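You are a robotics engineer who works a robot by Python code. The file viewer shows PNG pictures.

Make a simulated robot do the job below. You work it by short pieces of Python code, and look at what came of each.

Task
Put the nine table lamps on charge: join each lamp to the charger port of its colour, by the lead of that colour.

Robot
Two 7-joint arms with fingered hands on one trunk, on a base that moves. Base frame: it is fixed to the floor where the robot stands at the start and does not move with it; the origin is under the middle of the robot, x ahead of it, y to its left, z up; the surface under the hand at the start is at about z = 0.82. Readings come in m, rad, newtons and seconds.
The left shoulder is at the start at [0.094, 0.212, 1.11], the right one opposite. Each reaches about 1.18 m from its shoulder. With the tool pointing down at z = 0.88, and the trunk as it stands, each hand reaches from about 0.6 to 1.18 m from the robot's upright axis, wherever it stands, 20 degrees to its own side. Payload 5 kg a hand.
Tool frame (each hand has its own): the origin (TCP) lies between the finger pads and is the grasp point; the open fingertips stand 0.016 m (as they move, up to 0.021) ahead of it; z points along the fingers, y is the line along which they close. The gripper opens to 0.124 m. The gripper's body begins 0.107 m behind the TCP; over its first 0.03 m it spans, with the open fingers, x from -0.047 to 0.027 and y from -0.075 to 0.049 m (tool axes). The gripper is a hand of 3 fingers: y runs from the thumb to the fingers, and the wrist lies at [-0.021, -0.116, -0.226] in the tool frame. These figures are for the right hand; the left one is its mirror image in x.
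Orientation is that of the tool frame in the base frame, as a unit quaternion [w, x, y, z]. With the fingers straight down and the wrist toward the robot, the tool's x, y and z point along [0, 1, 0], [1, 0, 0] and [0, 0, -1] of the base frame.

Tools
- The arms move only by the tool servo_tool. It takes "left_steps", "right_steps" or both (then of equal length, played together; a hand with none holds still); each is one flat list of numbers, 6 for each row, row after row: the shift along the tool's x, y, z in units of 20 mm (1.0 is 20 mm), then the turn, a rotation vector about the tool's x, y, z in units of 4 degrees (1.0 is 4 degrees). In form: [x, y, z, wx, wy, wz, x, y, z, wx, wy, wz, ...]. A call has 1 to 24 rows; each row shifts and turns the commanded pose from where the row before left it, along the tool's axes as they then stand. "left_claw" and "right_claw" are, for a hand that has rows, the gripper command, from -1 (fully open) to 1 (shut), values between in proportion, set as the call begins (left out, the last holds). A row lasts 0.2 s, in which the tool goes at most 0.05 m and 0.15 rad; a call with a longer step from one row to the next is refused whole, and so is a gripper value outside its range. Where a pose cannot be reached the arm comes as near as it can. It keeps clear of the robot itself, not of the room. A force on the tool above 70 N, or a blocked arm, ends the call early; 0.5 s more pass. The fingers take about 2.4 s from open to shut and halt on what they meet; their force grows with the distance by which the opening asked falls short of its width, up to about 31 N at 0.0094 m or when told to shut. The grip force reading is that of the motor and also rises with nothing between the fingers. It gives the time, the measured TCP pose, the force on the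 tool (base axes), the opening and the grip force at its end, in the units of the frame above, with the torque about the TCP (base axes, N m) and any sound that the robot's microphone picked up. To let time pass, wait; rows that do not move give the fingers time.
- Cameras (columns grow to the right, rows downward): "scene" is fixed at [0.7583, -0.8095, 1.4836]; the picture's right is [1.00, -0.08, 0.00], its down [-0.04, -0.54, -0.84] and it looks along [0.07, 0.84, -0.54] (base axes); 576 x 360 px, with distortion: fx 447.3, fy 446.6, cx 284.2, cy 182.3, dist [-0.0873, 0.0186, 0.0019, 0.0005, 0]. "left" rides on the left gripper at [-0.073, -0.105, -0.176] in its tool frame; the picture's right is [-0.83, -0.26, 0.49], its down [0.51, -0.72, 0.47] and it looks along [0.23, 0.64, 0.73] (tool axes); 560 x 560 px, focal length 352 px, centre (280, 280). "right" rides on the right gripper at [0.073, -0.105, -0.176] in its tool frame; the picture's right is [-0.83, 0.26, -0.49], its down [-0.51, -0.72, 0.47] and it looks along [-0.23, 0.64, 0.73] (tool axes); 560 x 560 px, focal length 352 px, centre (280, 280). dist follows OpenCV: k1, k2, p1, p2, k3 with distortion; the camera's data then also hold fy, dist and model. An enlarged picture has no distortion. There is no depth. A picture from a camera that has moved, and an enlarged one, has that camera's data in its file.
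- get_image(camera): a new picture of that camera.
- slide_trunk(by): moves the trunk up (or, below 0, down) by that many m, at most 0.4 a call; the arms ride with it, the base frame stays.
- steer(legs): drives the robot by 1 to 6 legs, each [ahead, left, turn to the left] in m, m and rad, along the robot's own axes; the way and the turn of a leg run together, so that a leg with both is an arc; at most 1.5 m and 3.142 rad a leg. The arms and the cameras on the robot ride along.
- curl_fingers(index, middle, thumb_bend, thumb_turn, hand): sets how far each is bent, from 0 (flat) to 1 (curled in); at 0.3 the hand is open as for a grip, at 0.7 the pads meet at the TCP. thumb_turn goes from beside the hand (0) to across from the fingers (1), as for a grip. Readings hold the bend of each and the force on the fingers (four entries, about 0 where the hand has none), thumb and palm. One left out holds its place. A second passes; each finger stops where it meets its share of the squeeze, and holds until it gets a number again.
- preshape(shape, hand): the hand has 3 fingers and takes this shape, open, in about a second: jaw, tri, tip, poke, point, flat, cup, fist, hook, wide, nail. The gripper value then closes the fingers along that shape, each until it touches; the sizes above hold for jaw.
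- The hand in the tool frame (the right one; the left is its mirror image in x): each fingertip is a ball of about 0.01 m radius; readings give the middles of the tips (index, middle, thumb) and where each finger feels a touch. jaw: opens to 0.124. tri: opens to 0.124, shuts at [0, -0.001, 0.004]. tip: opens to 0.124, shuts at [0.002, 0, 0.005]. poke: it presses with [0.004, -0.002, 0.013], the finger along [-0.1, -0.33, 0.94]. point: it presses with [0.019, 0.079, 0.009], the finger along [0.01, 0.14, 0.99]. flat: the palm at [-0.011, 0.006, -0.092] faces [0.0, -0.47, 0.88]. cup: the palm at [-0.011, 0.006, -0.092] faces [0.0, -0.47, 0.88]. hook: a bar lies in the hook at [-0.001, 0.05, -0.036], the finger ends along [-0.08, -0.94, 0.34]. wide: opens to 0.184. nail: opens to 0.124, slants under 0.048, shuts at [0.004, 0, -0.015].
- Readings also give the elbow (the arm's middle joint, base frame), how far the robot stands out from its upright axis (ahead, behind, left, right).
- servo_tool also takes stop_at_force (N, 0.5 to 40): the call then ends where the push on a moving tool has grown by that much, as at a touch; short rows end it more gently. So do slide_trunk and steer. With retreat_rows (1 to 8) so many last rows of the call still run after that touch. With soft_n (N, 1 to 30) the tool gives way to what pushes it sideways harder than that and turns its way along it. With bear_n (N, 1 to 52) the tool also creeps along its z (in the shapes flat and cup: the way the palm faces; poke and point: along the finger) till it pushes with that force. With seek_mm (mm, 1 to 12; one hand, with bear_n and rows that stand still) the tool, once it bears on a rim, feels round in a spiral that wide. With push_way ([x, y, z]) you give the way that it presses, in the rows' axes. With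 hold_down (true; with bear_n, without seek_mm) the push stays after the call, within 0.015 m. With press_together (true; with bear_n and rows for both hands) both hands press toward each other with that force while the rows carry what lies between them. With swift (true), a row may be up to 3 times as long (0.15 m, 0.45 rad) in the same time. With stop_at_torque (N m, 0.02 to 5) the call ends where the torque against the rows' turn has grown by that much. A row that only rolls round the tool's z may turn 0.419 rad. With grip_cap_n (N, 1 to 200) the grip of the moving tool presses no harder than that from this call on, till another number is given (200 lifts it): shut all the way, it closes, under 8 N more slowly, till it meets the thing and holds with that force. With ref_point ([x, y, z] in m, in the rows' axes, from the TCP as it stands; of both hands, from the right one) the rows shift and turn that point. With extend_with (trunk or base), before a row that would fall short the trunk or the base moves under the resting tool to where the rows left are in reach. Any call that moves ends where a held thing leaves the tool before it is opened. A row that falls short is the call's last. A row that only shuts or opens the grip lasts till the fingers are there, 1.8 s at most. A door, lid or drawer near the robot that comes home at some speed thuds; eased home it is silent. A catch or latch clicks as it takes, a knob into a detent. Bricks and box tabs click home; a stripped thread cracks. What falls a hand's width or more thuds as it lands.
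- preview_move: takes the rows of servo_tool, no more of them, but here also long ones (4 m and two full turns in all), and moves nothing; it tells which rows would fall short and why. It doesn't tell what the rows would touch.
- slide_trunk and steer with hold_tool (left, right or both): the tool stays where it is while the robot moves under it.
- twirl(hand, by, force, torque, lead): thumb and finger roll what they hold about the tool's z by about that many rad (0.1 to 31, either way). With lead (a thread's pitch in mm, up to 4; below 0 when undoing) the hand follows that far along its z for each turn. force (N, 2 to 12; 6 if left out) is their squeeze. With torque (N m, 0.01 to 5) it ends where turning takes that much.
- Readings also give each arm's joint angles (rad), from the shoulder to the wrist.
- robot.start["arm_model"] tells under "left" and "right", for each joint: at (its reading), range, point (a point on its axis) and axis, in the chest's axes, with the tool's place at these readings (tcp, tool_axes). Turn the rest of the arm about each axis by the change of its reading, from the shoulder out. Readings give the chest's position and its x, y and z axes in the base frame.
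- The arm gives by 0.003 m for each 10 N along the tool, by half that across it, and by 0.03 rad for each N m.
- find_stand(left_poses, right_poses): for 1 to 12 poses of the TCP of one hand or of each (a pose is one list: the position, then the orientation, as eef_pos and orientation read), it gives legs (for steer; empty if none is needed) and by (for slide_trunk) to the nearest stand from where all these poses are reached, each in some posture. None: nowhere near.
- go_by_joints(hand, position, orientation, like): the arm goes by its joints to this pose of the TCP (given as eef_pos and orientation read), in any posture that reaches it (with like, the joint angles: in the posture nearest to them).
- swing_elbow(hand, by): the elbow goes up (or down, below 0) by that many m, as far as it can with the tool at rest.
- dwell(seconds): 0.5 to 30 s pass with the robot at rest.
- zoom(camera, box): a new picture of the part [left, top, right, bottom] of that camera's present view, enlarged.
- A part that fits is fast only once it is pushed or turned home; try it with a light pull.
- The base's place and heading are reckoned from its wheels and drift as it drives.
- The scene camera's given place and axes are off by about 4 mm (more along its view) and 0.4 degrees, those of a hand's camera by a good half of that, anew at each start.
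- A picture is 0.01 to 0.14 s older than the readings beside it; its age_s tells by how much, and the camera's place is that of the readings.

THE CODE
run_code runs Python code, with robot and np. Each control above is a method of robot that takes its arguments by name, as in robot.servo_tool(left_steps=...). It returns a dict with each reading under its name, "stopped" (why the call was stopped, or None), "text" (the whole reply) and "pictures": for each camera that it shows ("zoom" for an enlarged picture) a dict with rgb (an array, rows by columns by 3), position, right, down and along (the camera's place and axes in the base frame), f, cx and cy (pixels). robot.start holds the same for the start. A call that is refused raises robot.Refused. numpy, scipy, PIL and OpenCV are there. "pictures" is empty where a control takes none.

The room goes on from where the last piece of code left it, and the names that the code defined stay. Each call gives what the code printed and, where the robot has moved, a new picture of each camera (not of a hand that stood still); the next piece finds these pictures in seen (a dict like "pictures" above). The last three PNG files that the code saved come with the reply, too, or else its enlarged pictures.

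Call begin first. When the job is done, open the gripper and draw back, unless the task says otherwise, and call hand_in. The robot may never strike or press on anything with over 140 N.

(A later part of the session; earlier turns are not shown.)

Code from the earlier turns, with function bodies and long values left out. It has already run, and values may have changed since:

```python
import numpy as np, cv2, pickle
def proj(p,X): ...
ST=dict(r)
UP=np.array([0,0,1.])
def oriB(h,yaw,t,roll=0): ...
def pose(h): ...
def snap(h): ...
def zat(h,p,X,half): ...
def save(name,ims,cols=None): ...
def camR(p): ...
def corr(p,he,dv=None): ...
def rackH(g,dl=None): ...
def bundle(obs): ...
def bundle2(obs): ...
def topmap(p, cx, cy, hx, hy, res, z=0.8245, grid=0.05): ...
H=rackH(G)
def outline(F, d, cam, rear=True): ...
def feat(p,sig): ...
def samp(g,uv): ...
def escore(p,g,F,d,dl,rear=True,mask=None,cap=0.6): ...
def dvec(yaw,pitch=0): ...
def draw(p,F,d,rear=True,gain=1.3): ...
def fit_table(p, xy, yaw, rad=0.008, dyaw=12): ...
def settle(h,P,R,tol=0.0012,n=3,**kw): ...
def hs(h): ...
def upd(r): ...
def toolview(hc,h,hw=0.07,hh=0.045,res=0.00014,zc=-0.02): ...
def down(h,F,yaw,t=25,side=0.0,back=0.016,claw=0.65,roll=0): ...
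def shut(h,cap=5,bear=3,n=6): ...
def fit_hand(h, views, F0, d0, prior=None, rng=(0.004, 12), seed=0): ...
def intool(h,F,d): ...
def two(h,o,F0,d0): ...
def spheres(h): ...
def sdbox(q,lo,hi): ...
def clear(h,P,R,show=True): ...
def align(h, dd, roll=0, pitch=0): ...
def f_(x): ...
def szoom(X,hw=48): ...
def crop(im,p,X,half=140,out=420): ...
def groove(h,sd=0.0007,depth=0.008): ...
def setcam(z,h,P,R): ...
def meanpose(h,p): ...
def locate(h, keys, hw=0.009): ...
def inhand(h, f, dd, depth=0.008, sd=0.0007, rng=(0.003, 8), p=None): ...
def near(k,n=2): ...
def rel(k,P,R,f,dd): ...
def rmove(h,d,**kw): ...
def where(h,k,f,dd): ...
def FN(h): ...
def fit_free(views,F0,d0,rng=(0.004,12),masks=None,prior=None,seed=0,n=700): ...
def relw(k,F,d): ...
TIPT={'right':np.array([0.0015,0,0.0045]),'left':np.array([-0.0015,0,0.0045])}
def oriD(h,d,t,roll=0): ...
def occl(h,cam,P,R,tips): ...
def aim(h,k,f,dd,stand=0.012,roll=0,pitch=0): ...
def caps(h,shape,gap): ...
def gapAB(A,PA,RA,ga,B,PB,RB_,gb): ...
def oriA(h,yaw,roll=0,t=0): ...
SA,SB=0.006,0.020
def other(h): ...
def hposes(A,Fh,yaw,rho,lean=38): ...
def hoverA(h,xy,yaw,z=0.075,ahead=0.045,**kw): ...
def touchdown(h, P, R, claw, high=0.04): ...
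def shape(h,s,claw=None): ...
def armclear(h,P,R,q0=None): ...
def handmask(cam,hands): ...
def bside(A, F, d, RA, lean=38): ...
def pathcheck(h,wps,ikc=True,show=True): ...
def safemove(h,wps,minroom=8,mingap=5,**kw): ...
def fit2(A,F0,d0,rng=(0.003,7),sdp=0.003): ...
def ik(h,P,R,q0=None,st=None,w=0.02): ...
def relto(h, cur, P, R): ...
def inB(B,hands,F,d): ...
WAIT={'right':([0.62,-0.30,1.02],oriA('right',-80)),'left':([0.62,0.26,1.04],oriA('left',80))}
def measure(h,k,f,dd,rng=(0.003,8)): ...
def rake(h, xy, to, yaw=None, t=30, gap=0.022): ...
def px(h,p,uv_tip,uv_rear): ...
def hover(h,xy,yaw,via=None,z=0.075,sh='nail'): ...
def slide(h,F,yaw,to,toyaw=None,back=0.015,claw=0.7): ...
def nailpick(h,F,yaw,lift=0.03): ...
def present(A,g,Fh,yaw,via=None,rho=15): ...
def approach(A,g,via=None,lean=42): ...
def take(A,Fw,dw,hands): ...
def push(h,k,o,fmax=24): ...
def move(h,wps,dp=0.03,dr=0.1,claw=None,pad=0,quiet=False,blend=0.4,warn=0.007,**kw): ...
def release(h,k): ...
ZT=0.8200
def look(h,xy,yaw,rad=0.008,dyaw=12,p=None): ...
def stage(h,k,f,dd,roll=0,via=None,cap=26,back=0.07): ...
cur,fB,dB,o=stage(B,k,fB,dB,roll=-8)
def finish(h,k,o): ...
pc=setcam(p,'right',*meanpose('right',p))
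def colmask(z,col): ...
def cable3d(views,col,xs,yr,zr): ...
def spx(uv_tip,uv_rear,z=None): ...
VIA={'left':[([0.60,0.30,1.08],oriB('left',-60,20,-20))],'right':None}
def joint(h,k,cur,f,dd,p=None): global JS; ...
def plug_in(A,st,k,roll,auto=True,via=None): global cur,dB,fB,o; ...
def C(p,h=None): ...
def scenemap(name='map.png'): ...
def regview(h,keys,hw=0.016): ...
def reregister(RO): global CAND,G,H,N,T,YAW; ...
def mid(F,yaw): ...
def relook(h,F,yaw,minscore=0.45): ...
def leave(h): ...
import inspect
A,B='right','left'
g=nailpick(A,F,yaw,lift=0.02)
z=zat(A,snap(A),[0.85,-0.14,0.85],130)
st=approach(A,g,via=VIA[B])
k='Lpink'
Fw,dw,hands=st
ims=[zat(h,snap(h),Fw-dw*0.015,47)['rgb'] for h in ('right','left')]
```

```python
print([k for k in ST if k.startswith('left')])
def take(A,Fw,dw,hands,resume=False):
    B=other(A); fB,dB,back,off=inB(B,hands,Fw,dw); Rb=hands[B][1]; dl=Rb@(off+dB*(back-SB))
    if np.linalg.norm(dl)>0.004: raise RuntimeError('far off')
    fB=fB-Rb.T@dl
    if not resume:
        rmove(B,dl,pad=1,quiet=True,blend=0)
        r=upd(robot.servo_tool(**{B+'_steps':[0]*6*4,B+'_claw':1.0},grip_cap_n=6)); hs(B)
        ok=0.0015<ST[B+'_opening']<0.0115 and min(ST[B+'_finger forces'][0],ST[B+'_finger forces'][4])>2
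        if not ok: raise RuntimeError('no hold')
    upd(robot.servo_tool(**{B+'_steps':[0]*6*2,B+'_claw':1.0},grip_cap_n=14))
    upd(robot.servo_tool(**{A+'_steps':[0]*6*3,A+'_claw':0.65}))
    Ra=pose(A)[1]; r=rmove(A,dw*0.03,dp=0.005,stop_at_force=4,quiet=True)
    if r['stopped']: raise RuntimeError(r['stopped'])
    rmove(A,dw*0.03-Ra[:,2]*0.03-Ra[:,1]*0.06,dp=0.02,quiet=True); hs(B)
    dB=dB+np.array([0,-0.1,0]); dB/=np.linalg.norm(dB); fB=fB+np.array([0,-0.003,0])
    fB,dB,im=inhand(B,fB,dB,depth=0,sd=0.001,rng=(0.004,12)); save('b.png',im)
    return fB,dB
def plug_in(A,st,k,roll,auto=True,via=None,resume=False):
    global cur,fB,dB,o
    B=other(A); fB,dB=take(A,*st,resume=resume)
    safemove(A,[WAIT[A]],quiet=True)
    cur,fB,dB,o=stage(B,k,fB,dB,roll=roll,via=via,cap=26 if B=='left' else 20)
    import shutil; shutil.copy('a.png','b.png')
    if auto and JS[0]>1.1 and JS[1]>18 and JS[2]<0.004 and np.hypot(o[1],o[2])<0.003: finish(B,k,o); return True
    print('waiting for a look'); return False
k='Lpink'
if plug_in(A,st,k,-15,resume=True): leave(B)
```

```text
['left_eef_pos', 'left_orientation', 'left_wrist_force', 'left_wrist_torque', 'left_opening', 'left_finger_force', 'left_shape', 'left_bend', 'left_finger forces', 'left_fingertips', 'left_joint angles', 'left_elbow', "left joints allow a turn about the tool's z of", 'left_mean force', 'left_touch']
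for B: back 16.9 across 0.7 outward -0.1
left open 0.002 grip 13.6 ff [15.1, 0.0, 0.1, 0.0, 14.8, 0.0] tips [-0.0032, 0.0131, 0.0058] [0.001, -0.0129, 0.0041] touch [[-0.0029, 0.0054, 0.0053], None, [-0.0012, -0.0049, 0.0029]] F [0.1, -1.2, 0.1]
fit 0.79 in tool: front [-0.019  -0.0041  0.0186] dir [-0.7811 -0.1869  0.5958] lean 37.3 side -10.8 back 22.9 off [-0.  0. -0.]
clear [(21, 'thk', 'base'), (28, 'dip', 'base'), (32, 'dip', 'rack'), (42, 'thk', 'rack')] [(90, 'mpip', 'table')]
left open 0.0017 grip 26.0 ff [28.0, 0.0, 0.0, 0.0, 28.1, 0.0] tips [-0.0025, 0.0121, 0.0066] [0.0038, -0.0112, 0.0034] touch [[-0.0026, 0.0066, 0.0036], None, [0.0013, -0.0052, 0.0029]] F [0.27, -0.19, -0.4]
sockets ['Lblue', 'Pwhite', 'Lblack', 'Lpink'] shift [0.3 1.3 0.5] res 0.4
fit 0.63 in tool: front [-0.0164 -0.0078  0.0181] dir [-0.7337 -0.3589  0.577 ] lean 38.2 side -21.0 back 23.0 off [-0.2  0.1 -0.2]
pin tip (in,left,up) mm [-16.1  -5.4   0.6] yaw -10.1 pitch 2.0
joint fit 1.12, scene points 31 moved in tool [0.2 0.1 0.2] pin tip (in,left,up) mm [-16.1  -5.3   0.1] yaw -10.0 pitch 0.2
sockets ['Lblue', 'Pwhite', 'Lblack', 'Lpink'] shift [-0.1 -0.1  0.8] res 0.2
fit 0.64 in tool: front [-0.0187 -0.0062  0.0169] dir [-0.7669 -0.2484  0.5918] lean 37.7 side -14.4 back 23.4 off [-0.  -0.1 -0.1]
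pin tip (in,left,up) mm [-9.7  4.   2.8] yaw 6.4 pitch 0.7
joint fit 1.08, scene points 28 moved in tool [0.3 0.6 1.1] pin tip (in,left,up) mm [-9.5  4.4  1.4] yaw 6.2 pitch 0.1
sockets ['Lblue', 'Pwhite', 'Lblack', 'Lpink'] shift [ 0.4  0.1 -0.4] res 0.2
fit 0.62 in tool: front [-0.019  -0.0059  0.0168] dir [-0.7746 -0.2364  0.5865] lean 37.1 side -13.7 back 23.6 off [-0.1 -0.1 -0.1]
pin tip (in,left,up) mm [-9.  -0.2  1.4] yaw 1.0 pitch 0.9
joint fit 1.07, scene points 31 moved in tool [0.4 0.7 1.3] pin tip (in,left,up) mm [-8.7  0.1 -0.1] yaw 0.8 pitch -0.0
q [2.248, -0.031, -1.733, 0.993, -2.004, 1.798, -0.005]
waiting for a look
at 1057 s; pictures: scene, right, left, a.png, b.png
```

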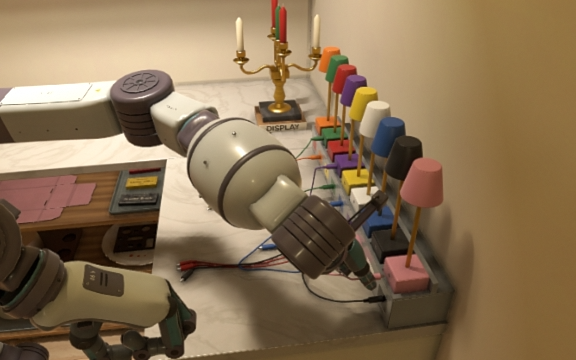

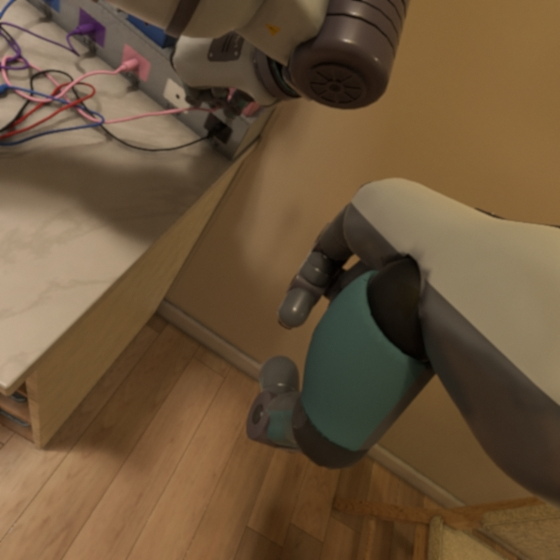

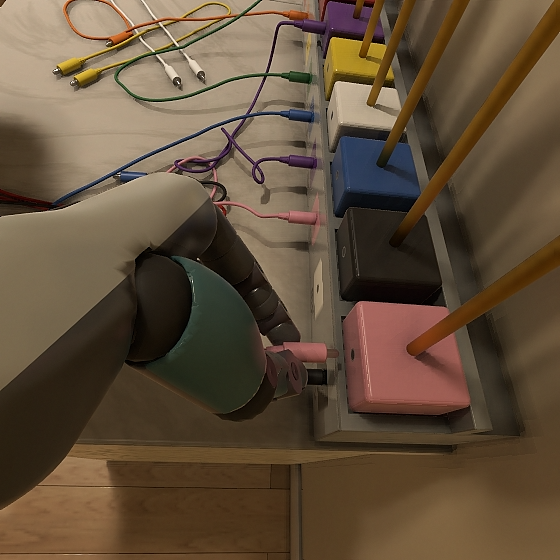

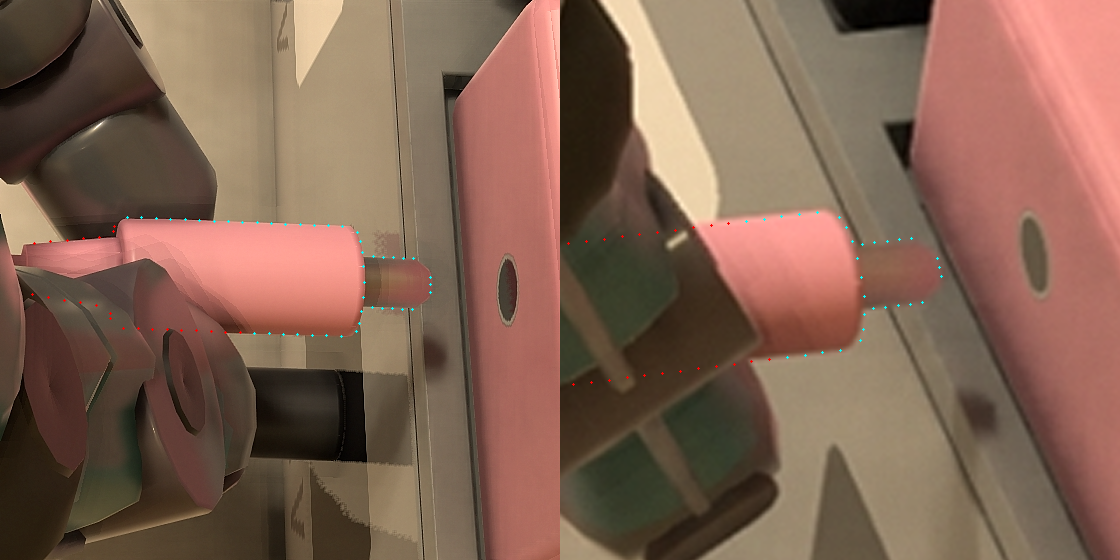

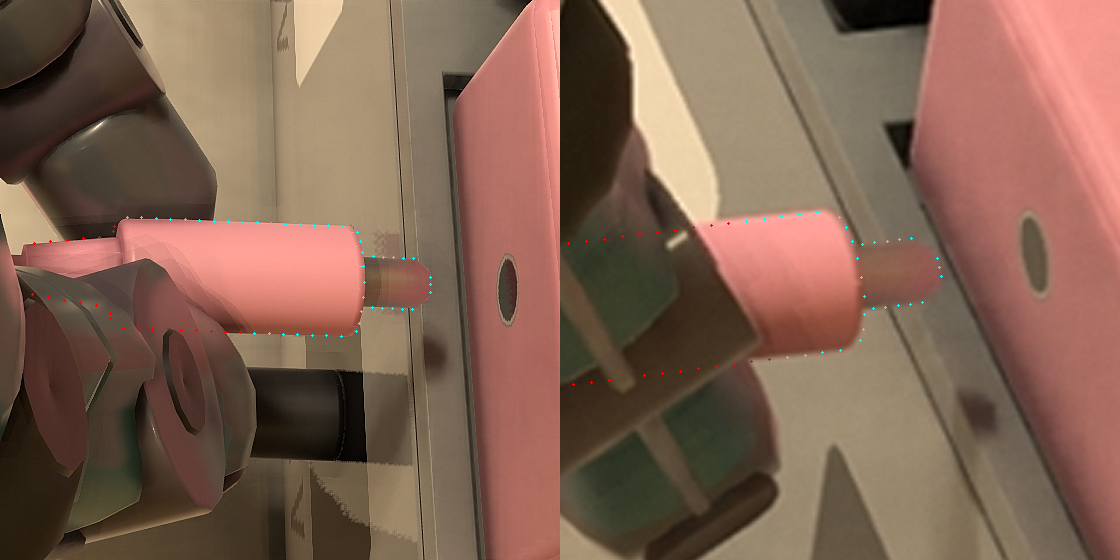

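```python
hs(B); finish(B,k,o); leave(B)
```

```text
left open 0.0028 grip 26.3 ff [27.7, 0.1, 0.1, 0.1, 28.3, 0.0] tips [-0.0036, 0.0116, 0.0041] [0.0022, -0.0121, 0.0021] touch [[-0.0038, 0.0054, 0.004], None, [0.0008, -0.0045, 0.0034]] F [-0.28, 0.77, 0.53]
!! heard snap
['1.6:0.1(0.0,0.1)', '2.2:1.4(0.7,0.2)', '4.0:2.4(-0.4,0.1)', '5.1:4.4(0.2,0.1)', '7.1:4.5(0.5,-0.9)', '7.0:7.6(0.6,-0.5)', '10.7:6.3(0.8,-0.6)', '12.3:9.6(0.5,-2.1)', '13.5:14.0(1.4,-1.5)'] ['snap']
left open 0.0029 grip 26.5 ff [27.9, 0.0, 0.0, 0.1, 26.1, 0.0] tips [-0.0027, 0.0135, 0.0059] [0.0027, -0.0111, 0.0026] touch [[-0.0024, 0.0069, 0.0041], None, [0.0004, -0.0036, 0.001]] F [-14.07, 0.53, -1.48]
snap True
after easing [-1.3 -0.7  0.6]
at 1083 s; pictures: scene, left, a.png, map.png
```

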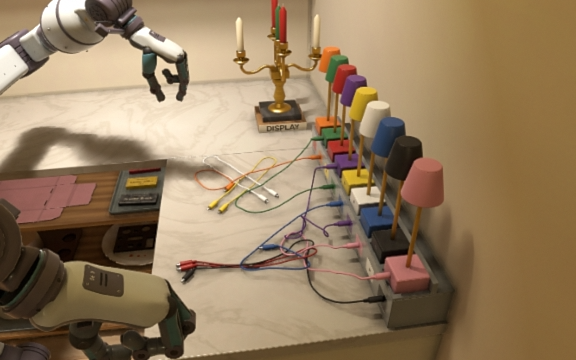

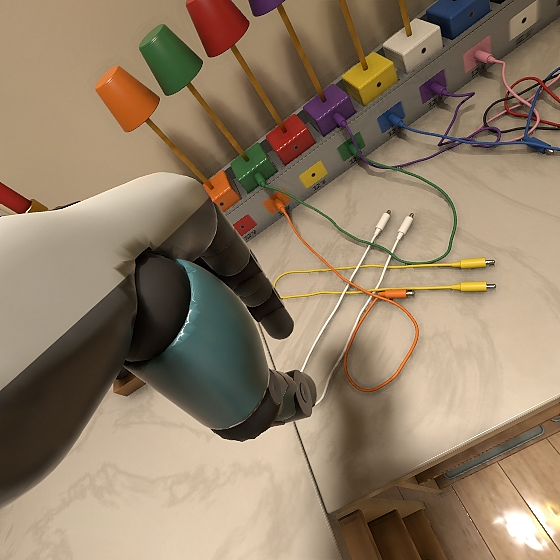

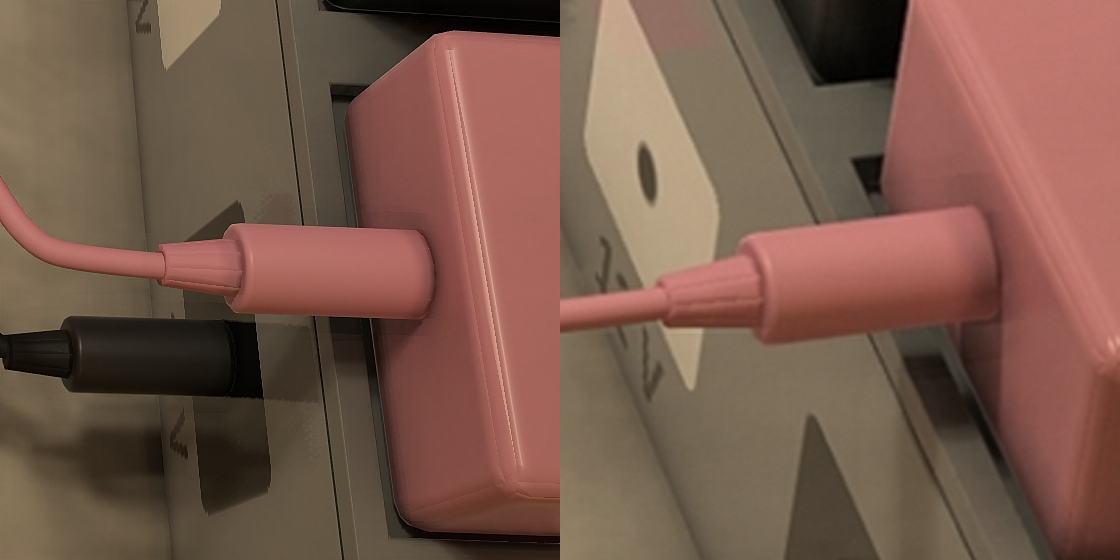

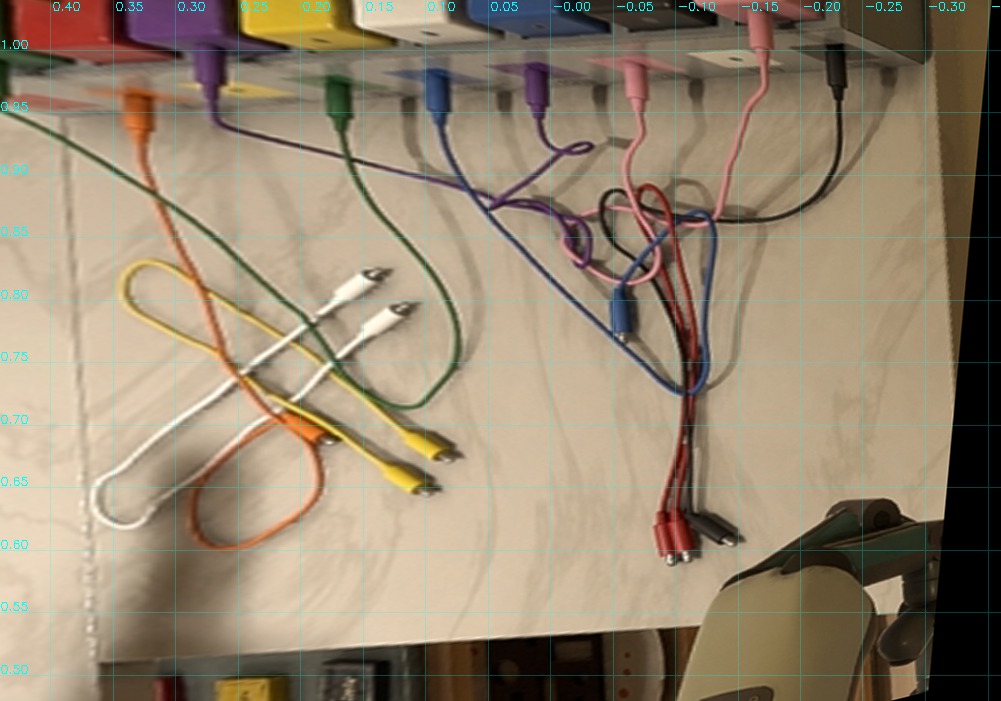

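```python
safemove('right',[([0.72,-0.26,1.0],oriA('right',-110))],quiet=True,pad=2)
X=np.array([0.81,-0.08,0.84])
p=snap('right'); z=zat('right',p,X,110); z2=szoom(X,40)
save('a.png',[z['rgb']]); save('b.png',z2['rgb'])
```

```text
at 1087 s; pictures: scene, right, a.png, b.png
```

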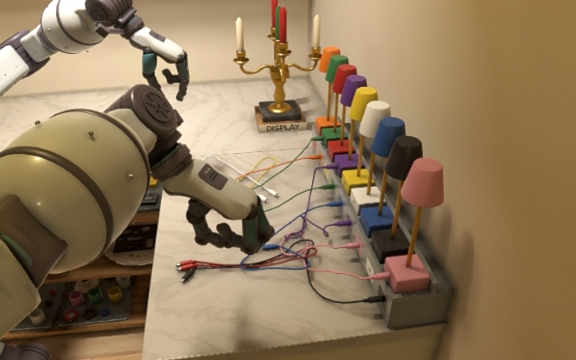

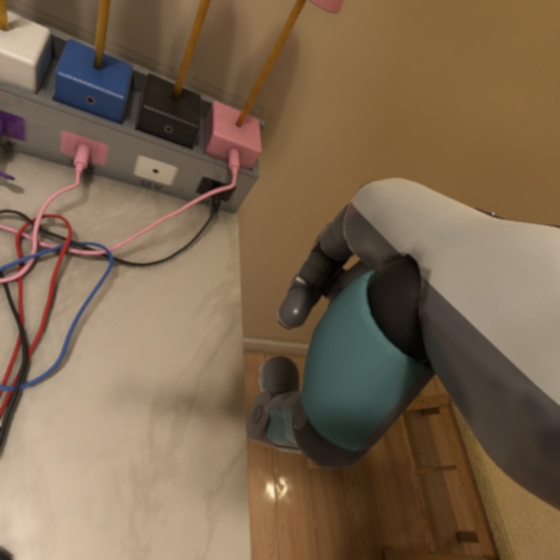

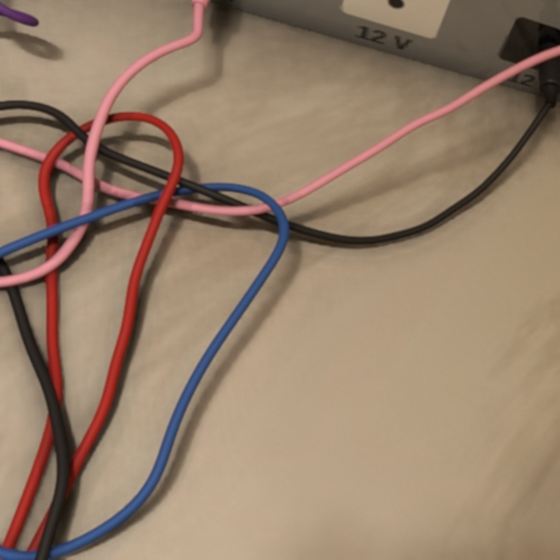

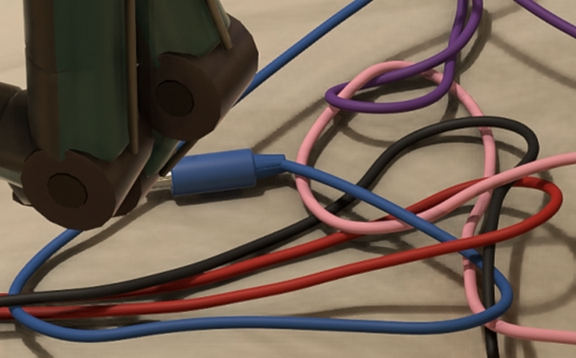

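```python
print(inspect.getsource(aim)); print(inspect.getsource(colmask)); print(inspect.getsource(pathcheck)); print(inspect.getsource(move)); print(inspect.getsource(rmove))
for k_ in ['Pred','Lorange','Lred','Pyellow']:
    for roll in (-15,-8,0,8):
        P,R=aim('left',k_,fB,dB,0.0,roll); print(k_,roll,end=' '); clear('left',H[k_]-R@fB,R)
safemove('right',[([0.70,-0.25,1.02],oriA('right',-60)),([0.76,-0.135,0.93],oriA('right',-12))],quiet=True,pad=2); print(ST['right_joint angles'])
X=np.array([0.82,-0.11,0.84])
p=snap('right'); cur=meanpose('right',p); pc=setcam(p,'right',*cur); z=setcam(zat('right',pc,X,90),'right',*cur); z2=szoom(X,40)
save('a.png',[z['rgb']]); save('b.png',z2['rgb'])
```

```text
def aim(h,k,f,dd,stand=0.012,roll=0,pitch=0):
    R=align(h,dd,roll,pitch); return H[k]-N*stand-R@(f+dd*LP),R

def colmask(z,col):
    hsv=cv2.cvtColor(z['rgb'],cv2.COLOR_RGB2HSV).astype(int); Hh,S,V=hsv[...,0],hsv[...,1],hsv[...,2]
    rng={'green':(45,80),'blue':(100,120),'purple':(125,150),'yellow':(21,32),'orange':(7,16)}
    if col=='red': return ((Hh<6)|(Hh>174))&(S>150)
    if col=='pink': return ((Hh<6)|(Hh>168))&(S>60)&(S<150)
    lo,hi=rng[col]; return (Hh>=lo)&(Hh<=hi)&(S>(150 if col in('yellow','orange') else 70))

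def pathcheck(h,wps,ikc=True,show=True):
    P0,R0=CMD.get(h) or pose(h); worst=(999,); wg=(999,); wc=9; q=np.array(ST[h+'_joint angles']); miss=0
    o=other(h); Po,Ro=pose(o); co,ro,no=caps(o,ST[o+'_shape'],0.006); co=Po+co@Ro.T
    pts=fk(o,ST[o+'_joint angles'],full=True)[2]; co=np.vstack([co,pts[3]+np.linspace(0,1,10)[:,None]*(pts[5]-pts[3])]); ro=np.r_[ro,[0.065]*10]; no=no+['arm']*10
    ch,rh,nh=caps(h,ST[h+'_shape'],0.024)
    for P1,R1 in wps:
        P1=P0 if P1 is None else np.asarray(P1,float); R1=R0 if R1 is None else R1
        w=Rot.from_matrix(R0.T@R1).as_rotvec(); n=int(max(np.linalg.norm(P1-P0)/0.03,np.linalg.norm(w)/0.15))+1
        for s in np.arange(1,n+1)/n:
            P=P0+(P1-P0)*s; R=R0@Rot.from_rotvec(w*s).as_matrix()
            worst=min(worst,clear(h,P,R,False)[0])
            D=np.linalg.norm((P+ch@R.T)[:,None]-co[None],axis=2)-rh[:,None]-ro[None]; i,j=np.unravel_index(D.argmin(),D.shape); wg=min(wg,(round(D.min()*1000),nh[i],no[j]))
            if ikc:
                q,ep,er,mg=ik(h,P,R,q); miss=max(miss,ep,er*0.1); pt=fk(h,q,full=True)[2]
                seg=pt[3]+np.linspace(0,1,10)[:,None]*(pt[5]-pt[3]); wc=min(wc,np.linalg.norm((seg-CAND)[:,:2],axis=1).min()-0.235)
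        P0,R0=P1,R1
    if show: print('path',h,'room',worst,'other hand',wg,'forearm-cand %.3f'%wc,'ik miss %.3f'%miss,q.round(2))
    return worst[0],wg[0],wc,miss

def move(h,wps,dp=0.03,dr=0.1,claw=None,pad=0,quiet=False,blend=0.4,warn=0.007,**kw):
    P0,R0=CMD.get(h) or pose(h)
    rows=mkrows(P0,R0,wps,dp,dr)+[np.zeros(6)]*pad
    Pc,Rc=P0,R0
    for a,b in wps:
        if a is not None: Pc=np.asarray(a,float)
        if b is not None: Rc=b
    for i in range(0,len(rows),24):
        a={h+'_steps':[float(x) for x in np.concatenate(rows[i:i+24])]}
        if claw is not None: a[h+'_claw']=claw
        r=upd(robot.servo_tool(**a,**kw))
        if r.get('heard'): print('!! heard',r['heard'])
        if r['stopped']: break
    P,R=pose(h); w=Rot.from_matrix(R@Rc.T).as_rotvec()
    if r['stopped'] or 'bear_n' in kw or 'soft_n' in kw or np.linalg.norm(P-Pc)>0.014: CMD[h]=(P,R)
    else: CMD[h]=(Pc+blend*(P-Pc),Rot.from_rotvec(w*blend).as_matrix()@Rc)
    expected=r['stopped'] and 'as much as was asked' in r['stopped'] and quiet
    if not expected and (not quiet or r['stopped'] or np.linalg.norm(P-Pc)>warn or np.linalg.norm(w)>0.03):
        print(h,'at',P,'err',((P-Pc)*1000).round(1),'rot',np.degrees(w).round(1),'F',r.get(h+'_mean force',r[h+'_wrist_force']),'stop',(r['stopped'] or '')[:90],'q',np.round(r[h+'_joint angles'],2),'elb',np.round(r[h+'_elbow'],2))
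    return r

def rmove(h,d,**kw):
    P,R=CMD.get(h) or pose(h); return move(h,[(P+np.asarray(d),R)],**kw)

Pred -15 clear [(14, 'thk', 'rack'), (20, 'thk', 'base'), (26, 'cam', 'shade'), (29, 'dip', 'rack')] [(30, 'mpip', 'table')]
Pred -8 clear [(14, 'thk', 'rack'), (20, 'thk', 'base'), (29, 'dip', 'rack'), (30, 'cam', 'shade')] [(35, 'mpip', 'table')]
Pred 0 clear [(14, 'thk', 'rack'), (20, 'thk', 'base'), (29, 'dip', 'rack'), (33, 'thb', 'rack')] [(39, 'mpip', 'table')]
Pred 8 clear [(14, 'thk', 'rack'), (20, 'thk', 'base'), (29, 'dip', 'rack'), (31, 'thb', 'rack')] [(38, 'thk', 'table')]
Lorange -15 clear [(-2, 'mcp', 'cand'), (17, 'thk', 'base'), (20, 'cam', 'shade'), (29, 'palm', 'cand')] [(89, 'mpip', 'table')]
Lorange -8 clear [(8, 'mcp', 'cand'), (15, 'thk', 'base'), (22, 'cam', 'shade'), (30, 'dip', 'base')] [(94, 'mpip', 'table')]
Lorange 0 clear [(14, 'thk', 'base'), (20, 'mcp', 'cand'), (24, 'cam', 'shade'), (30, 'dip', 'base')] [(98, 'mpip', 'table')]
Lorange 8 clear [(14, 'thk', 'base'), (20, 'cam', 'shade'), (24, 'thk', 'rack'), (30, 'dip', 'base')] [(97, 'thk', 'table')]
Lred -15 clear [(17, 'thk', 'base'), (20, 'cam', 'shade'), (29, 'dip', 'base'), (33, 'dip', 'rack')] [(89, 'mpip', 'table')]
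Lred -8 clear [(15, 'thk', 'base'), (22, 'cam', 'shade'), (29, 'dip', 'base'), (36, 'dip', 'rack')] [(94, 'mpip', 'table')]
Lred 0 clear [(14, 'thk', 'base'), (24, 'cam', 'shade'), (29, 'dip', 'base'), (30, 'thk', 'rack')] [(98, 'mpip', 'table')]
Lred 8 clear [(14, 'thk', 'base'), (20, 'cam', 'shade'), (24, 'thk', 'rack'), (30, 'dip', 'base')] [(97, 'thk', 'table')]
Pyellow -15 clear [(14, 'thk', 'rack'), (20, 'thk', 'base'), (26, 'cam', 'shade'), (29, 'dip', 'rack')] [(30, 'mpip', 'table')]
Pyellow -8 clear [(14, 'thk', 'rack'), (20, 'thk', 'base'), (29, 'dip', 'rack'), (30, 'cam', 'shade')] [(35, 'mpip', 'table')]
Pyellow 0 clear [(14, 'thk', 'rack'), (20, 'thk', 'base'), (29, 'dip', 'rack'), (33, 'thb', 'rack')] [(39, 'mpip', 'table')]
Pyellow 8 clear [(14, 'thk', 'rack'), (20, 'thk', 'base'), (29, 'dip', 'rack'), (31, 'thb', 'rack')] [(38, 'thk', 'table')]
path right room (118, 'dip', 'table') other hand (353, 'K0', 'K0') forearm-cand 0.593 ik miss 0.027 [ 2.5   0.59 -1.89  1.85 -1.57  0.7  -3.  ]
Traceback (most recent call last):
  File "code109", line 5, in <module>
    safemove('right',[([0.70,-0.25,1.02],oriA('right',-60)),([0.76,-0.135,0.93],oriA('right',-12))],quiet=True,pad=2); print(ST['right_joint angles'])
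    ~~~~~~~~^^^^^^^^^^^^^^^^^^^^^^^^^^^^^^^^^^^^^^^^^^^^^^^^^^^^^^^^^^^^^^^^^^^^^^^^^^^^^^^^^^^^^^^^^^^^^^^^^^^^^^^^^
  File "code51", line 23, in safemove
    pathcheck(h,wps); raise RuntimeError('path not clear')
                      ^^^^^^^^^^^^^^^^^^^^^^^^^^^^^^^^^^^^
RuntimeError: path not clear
at 1087 s; pictures: none, as the robot has not moved
```

```python
safemove('right',[WAIT['right']],quiet=True)
safemove('left',[([0.66,0.05,1.02],oriA('left',50)),([0.85,-0.10,0.93],oriA('left',5))],quiet=True,pad=2); print(ST['left_joint angles'])
X=np.array([0.82,-0.11,0.84])
p=snap('left'); cur=meanpose('left',p); pc=setcam(p,'left',*cur); z=setcam(zat('left',pc,X,110),'left',*cur); z2=szoom(X,40)
save('a.png',[z['rgb']]); save('b.png',z2['rgb'])
```

```text
path left room (46, 'wrist', 'shade') other hand (337, 'I2', 'I1') forearm-cand 0.234 ik miss 0.052 [ 2.88  0.48 -2.57  1.83 -1.64  0.09 -3.  ]
Traceback (most recent call last):
  File "code110", line 2, in <module>
    safemove('left',[([0.66,0.05,1.02],oriA('left',50)),([0.85,-0.10,0.93],oriA('left',5))],quiet=True,pad=2); print(ST['left_joint angles'])
    ~~~~~~~~^^^^^^^^^^^^^^^^^^^^^^^^^^^^^^^^^^^^^^^^^^^^^^^^^^^^^^^^^^^^^^^^^^^^^^^^^^^^^^^^^^^^^^^^^^^^^^^^^
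  File "code51", line 23, in safemove
    pathcheck(h,wps); raise RuntimeError('path not clear')
                      ^^^^^^^^^^^^^^^^^^^^^^^^^^^^^^^^^^^^
RuntimeError: path not clear
at 1089 s; pictures: scene, right
```

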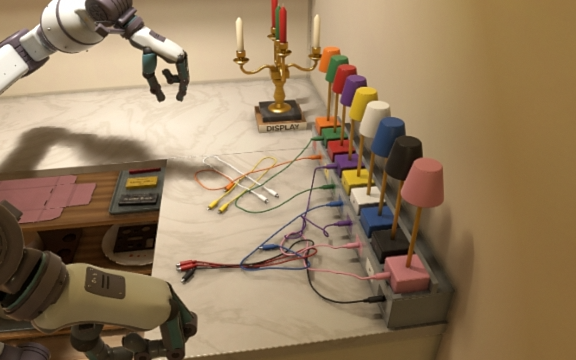

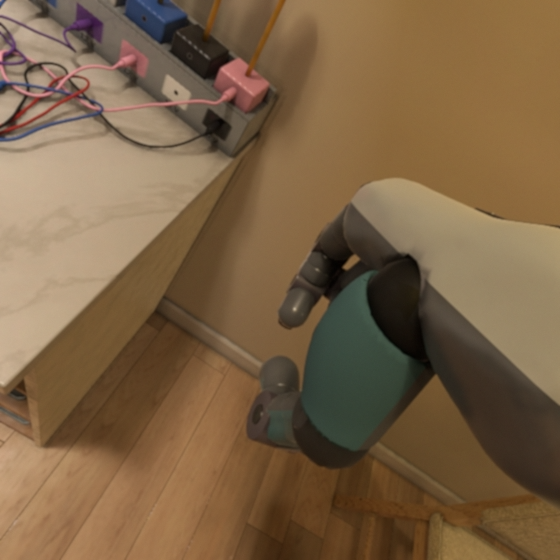

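```python
R=oriB('left',-5,20)
pathcheck('left',[([0.66,0.05,1.02],oriB('left',-45,15)),([0.80,-0.11,0.92],R),([0.82,-0.11,0.84],R),([0.86,-0.12,1.0],R),([0.80,-0.14,1.3],oriB('left',-20,50))])
safemove('left',[([0.66,0.05,1.02],oriB('left',-45,15)),([0.765,-0.125,0.915],R)],quiet=True,pad=2,claw=0.75); print(ST['left_joint angles']); hs('left')
X=np.array([0.82,-0.11,0.84])
p=snap('left'); cur=meanpose('left',p); pc=setcam(p,'left',*cur); z=setcam(zat('left',pc,X,110),'left',*cur); z2=szoom(X,40)
save('a.png',[z['rgb']]); save('b.png',z2['rgb'])
```

```text
path left room (29, 'dip', 'table') other hand (165, 'B2', 'I1') forearm-cand 0.231 ik miss 0.000 [ 2.73  0.5  -1.55  1.81 -2.08  1.84 -0.49]
[2.534, 0.358, -1.969, 1.819, -1.772, 1.798, -0.168]
left open 0.0163 grip 0.1 ff [0.0, 0.0, 0.0, 0.1, 0.0, 0.1] tips [-0.0028, 0.0181, 0.0065] [-0.0002, -0.0188, 0.0034] touch None F [0.19, -0.68, -0.55]
at 1093 s; pictures: scene, left, a.png, b.png
```

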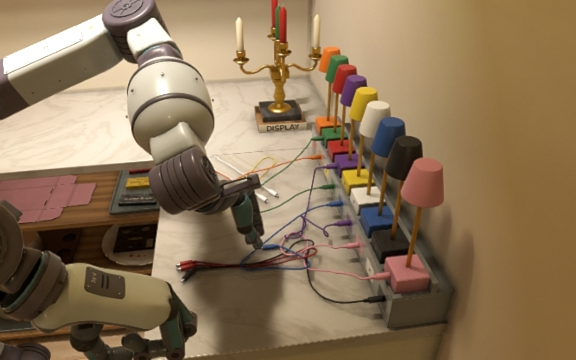

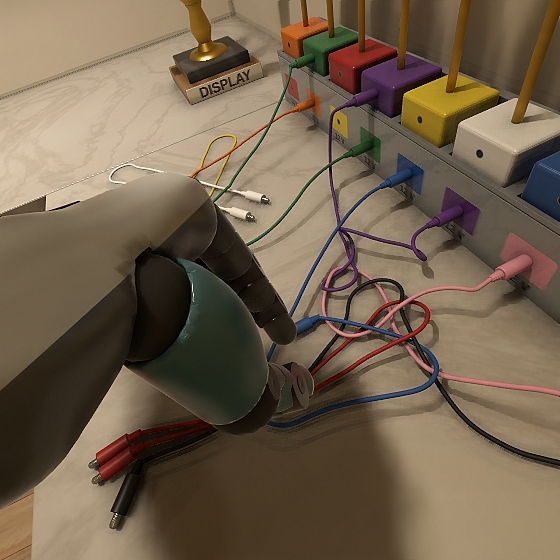

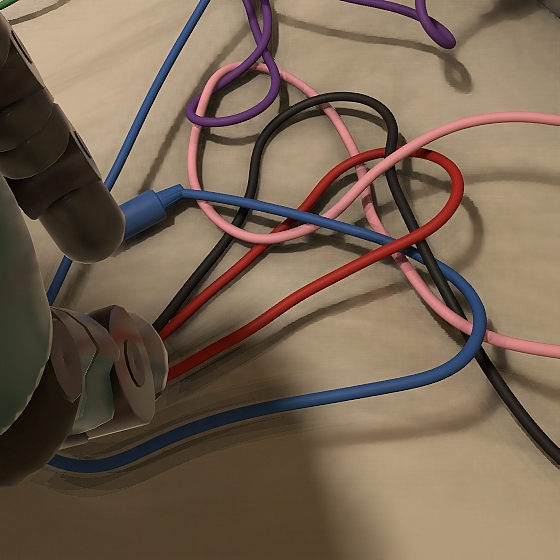

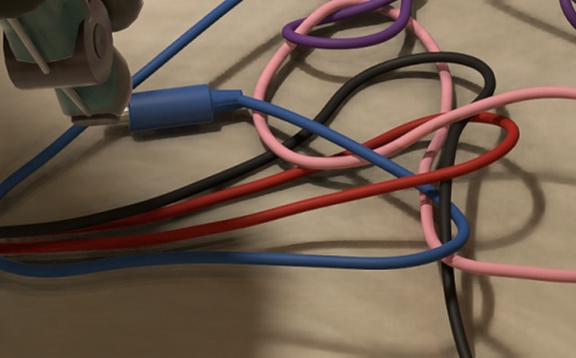

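```python
def ray(c,u,v):
    d=np.array(c['along'])+np.array(c['right'])*(u-c['cx'])/c['f']+np.array(c['down'])*(v-c['cy'])/c['f']; return d/np.linalg.norm(d)
def tripoly(c1,pts,c2,poly):
    poly=np.array(poly,float); pl=np.vstack([a+np.linspace(0,1,60)[:,None]*(b-a) for a,b in zip(poly[:-1],poly[1:])]); out=[]
    for u,v in pts:
        d=ray(c1,u,v); zs=np.arange(ZT-0.005,ZT+0.08,0.0002); X=np.array(c1['position'])+((zs-c1['position'][2])/d[2])[:,None]*d
        uv=proj(c2,X); D=np.linalg.norm(uv[:,None]-pl[None],axis=2).min(1); out.append(np.r_[X[D.argmin()],D.min()])
    return np.array(out)
rr=tripoly(z,[(175,372),(240,335),(300,298),(360,264),(410,240),(445,215)],z2,[(0,247),(100,240),(200,226),(300,203),(400,183),(470,169),(500,156),(514,135)]); print(rr)
print(tripoly(z,[(180,320),(220,284),(262,243)],z2,[(100,226),(170,211),(240,190),(300,173),(350,152)]))
print(tripoly(z,[(200,427),(300,401),(400,383),(450,370)],z2,[(100,264),(200,258),(300,259),(400,261),(440,253),(462,235)]))
print(tripoly(z,[(270,238),(310,227)],z2,[(270,145),(300,161),(330,164),(370,152),(400,137)]))
```

```text
[[ 0.7778 -0.1203  0.8322  0.4585]
 [ 0.8009 -0.1188  0.8342  0.1413]
 [ 0.8227 -0.1171  0.8374  0.3401]
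 [ 0.8441 -0.1161  0.8402  0.6037]
 [ 0.8604 -0.1175  0.8446  0.1474]
 [ 0.8743 -0.1149  0.8452  0.0804]]
[[ 0.7871 -0.1012  0.8234  0.4452]
 [ 0.8048 -0.0951  0.8232  0.2807]
 [ 0.8252 -0.0861  0.8206  0.3414]]
[[ 0.777  -0.142   0.842   0.1206]
 [ 0.8053 -0.1484  0.8466  0.2701]
 [ 0.831  -0.1567  0.8518  0.365 ]
 [ 0.8445 -0.1593  0.8526  0.0291]]
[[ 0.8267 -0.0894  0.828   0.1576]
 [ 0.8394 -0.0938  0.8324  0.2236]]
at 1093 s; pictures: none, as the robot has not moved
```

```python
h='left'; R=oriB(h,2,20); X=np.array([0.820,-0.1173,0.837]); print(TIPT[h])
P=X-R@(TIPT[h]+np.array([0,0,-0.0015])); clear(h,P,R)
safemove(h,[(P+UP*0.04,R)],quiet=True,pad=1,claw=0.76); settle(h,P+UP*0.03,R)
r=move(h,[(P,R)],dp=0.005,stop_at_force=3,pad=2); hs(h)
z=zat(h,snap(h),X,60); z2=szoom(X,36); save('a.png',[z['rgb'],crop(z2['rgb'],z2,X,170,560)])
```

```text
[-0.0015  0.      0.0045]
clear [(137, 'cam', 'shade'), (147, 'dip', 'rack'), (152, 'pip', 'rack'), (153, 'dip', 'base')] [(28, 'dip', 'table')]
left at [ 0.8162 -0.1185  0.8385] err [-1.4 -1.1 -0.8] rot [-0.   0.1  0.1] F [-0.15, -0.23, 0.14] stop  q [ 2.42  0.29 -2.02  1.62 -1.81  1.74 -0.13] elb [0.55 0.14 1.2 ]
left open 0.0136 grip 0.3 ff [0.1, 0.0, 0.1, 0.0, 0.1, 0.1] tips [-0.002, 0.017, 0.005] [0.0002, -0.0184, 0.004] touch None F [-0.15, -0.23, 0.14]
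at 1099 s; pictures: scene, left, a.png
```

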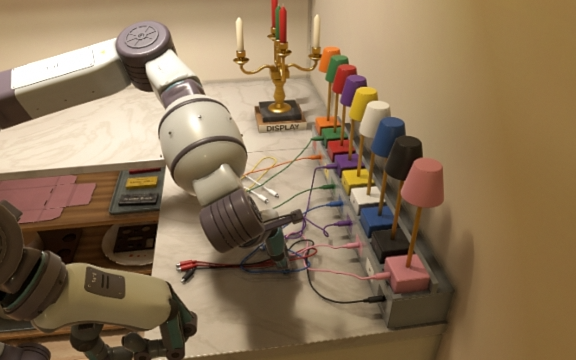

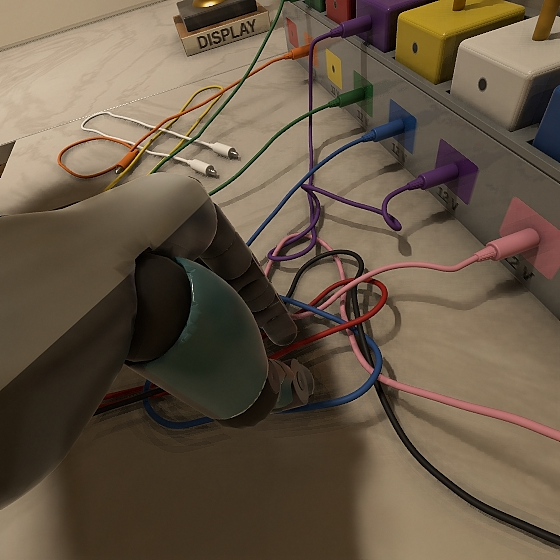

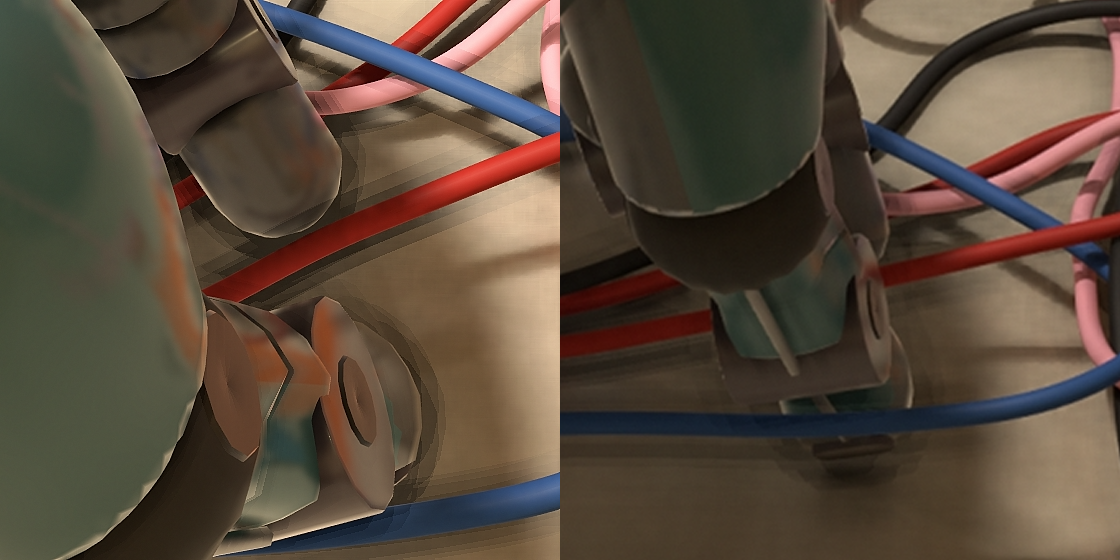

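```python
upd(robot.servo_tool(left_steps=[0]*6*3,left_claw=1.0,grip_cap_n=12)); hs(h)
r=rmove(h,np.array([0.01,-0.005,0.04]),dp=0.006,stop_at_force=3,quiet=True); hs(h)
if not r['stopped']: r=rmove(h,np.array([0.02,-0.01,0.07]),dp=0.006,stop_at_force=3,quiet=True,pad=3); hs(h); print(r['stopped'])
z2=szoom([0.8,-0.1,0.88],80); save('a.png',z2['rgb'])
```

```text
left open 0.0002 grip 11.9 ff [0.0, 0.1, 0.0, 0.0, 0.1, 0.1] tips [-0.0027, 0.0079, 0.0062] [0.0003, -0.01, 0.0052] touch None F [-0.17, -0.02, 0.03]
left open 0.0002 grip 12.3 ff [0.0, 0.1, 0.0, 0.1, 0.0, 0.0] tips [-0.0026, 0.008, 0.0061] [-0.0003, -0.0085, 0.005] touch None F [-0.2, -1.0, -0.2]
left open 0.0002 grip 11.8 ff [0.0, 0.0, 0.1, 0.0, 0.1, 0.0] tips [-0.0026, 0.008, 0.0061] [-0.0003, -0.0085, 0.005] touch None F [-0.16, 0.34, -0.17]
None
at 1106 s; pictures: scene, left, a.png
```

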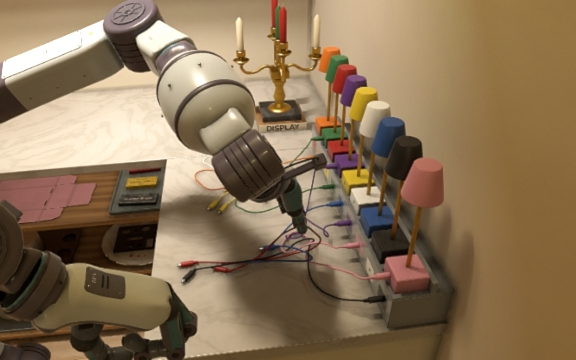

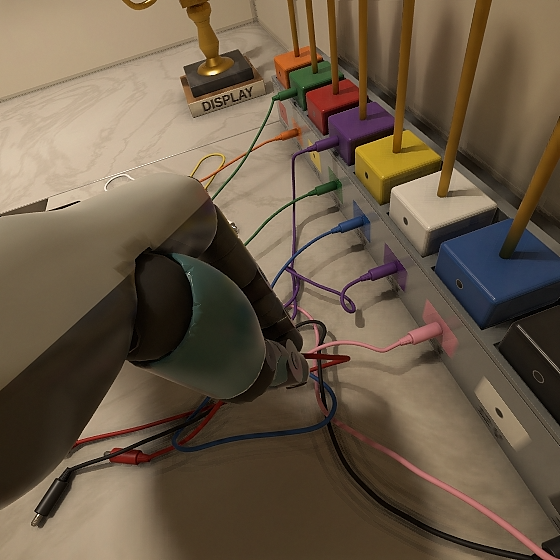

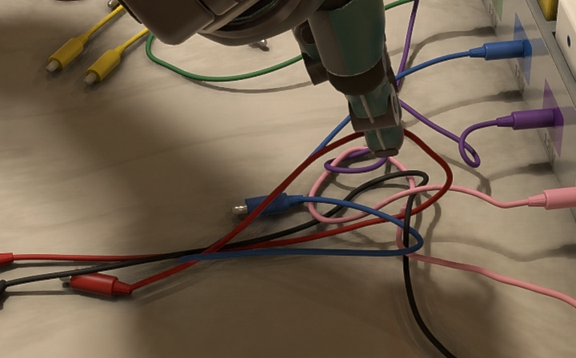

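```python
P,R=pose(h); X=P+R@TIPT[h]
ims=[zat(hh,snap(hh),X,40)['rgb'] for hh in ('left','right')]; z2=szoom(X,24); save('a.png',ims); save('b.png',z2['rgb']); print(P)
```

```text
[ 0.8469 -0.1321  0.9479]
at 1106 s; pictures: a.png, b.png
```

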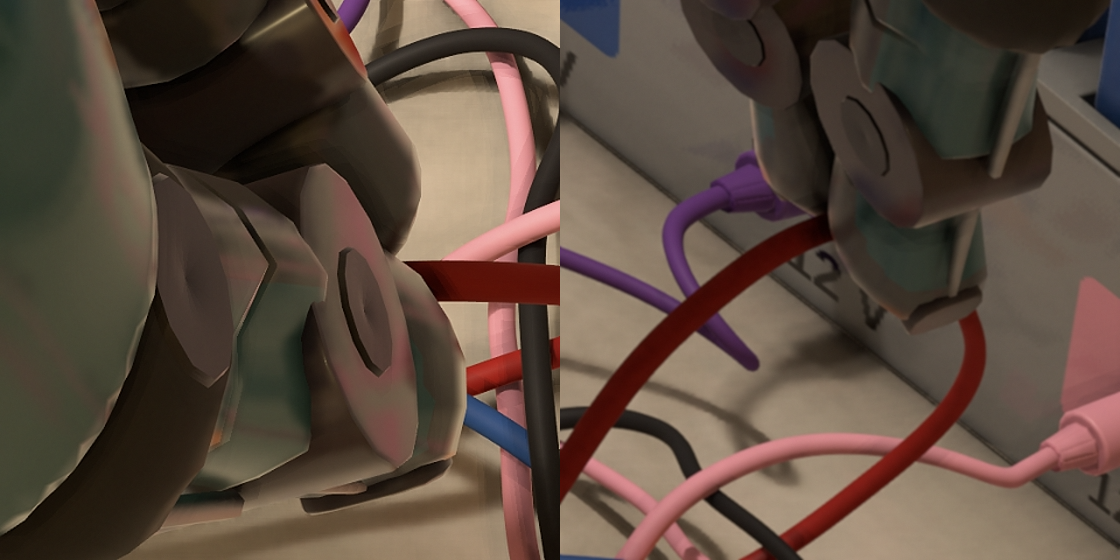

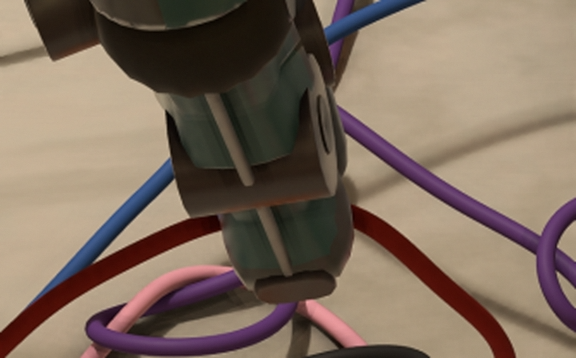

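```python
r=safemove(h,[([0.85,-0.15,1.07],oriB(h,0,30))],dp=0.005,stop_at_force=3,quiet=True,pad=3); hs(h)
z2=szoom([0.8,-0.1,0.92],90); save('a.png',z2['rgb']); save('b.png',zat('right',snap('right'),[0.82,-0.1,0.88],130)['rgb'])
```

```text
left open 0.0002 grip 11.9 ff [0.0, 0.0, 0.0, 0.1, 0.1, 0.0] tips [-0.0026, 0.008, 0.0061] [-0.0003, -0.0085, 0.005] touch None F [0.29, 0.06, -0.43]
at 1114 s; pictures: scene, left, a.png, b.png
```

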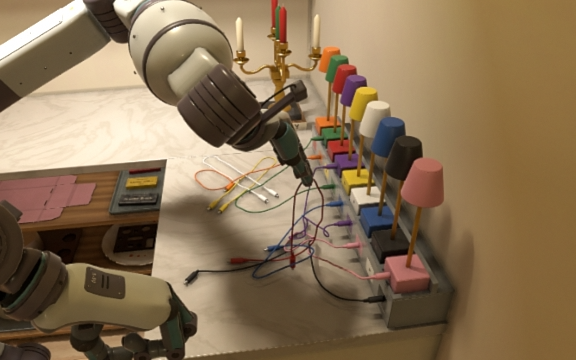

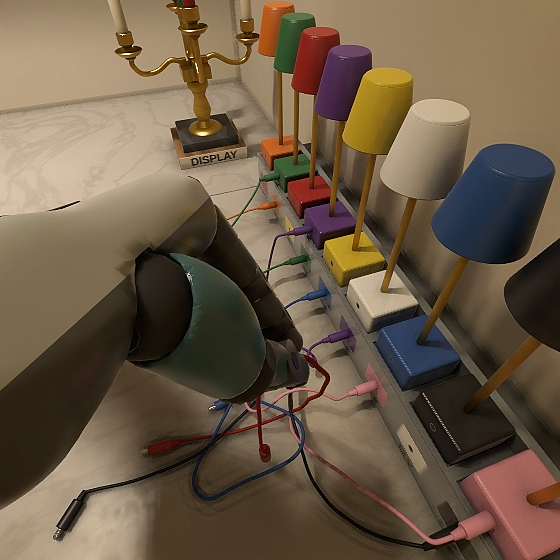

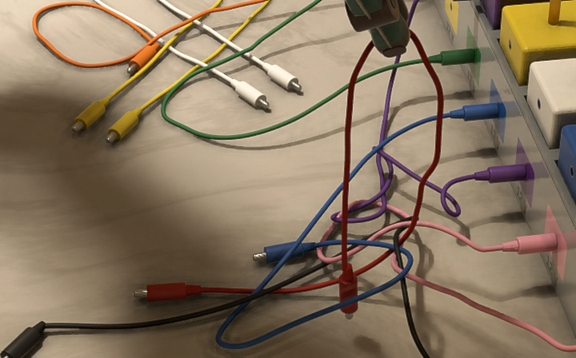

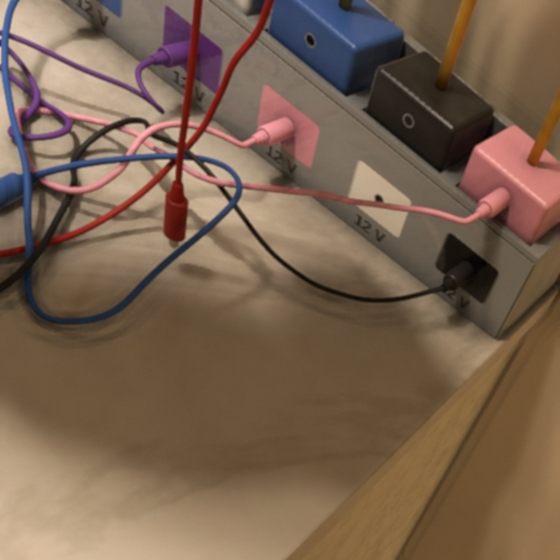

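```python
r=safemove(h,[([0.86,-0.16,1.19],oriB(h,-5,40))],dp=0.005,stop_at_force=3,quiet=True,pad=3); hs(h)
z2=szoom([0.82,-0.1,0.92],80); save('a.png',z2['rgb']); save('b.png',zat('right',snap('right'),[0.82,-0.1,0.88],130)['rgb'])
```

```text
left open 0.0002 grip 12.0 ff [0.0, 0.0, 0.1, 0.0, 0.1, 0.0] tips [-0.0026, 0.008, 0.0061] [-0.0003, -0.0085, 0.005] touch None F [-0.08, 0.16, -0.5]
at 1122 s; pictures: scene, left, a.png, b.png
```

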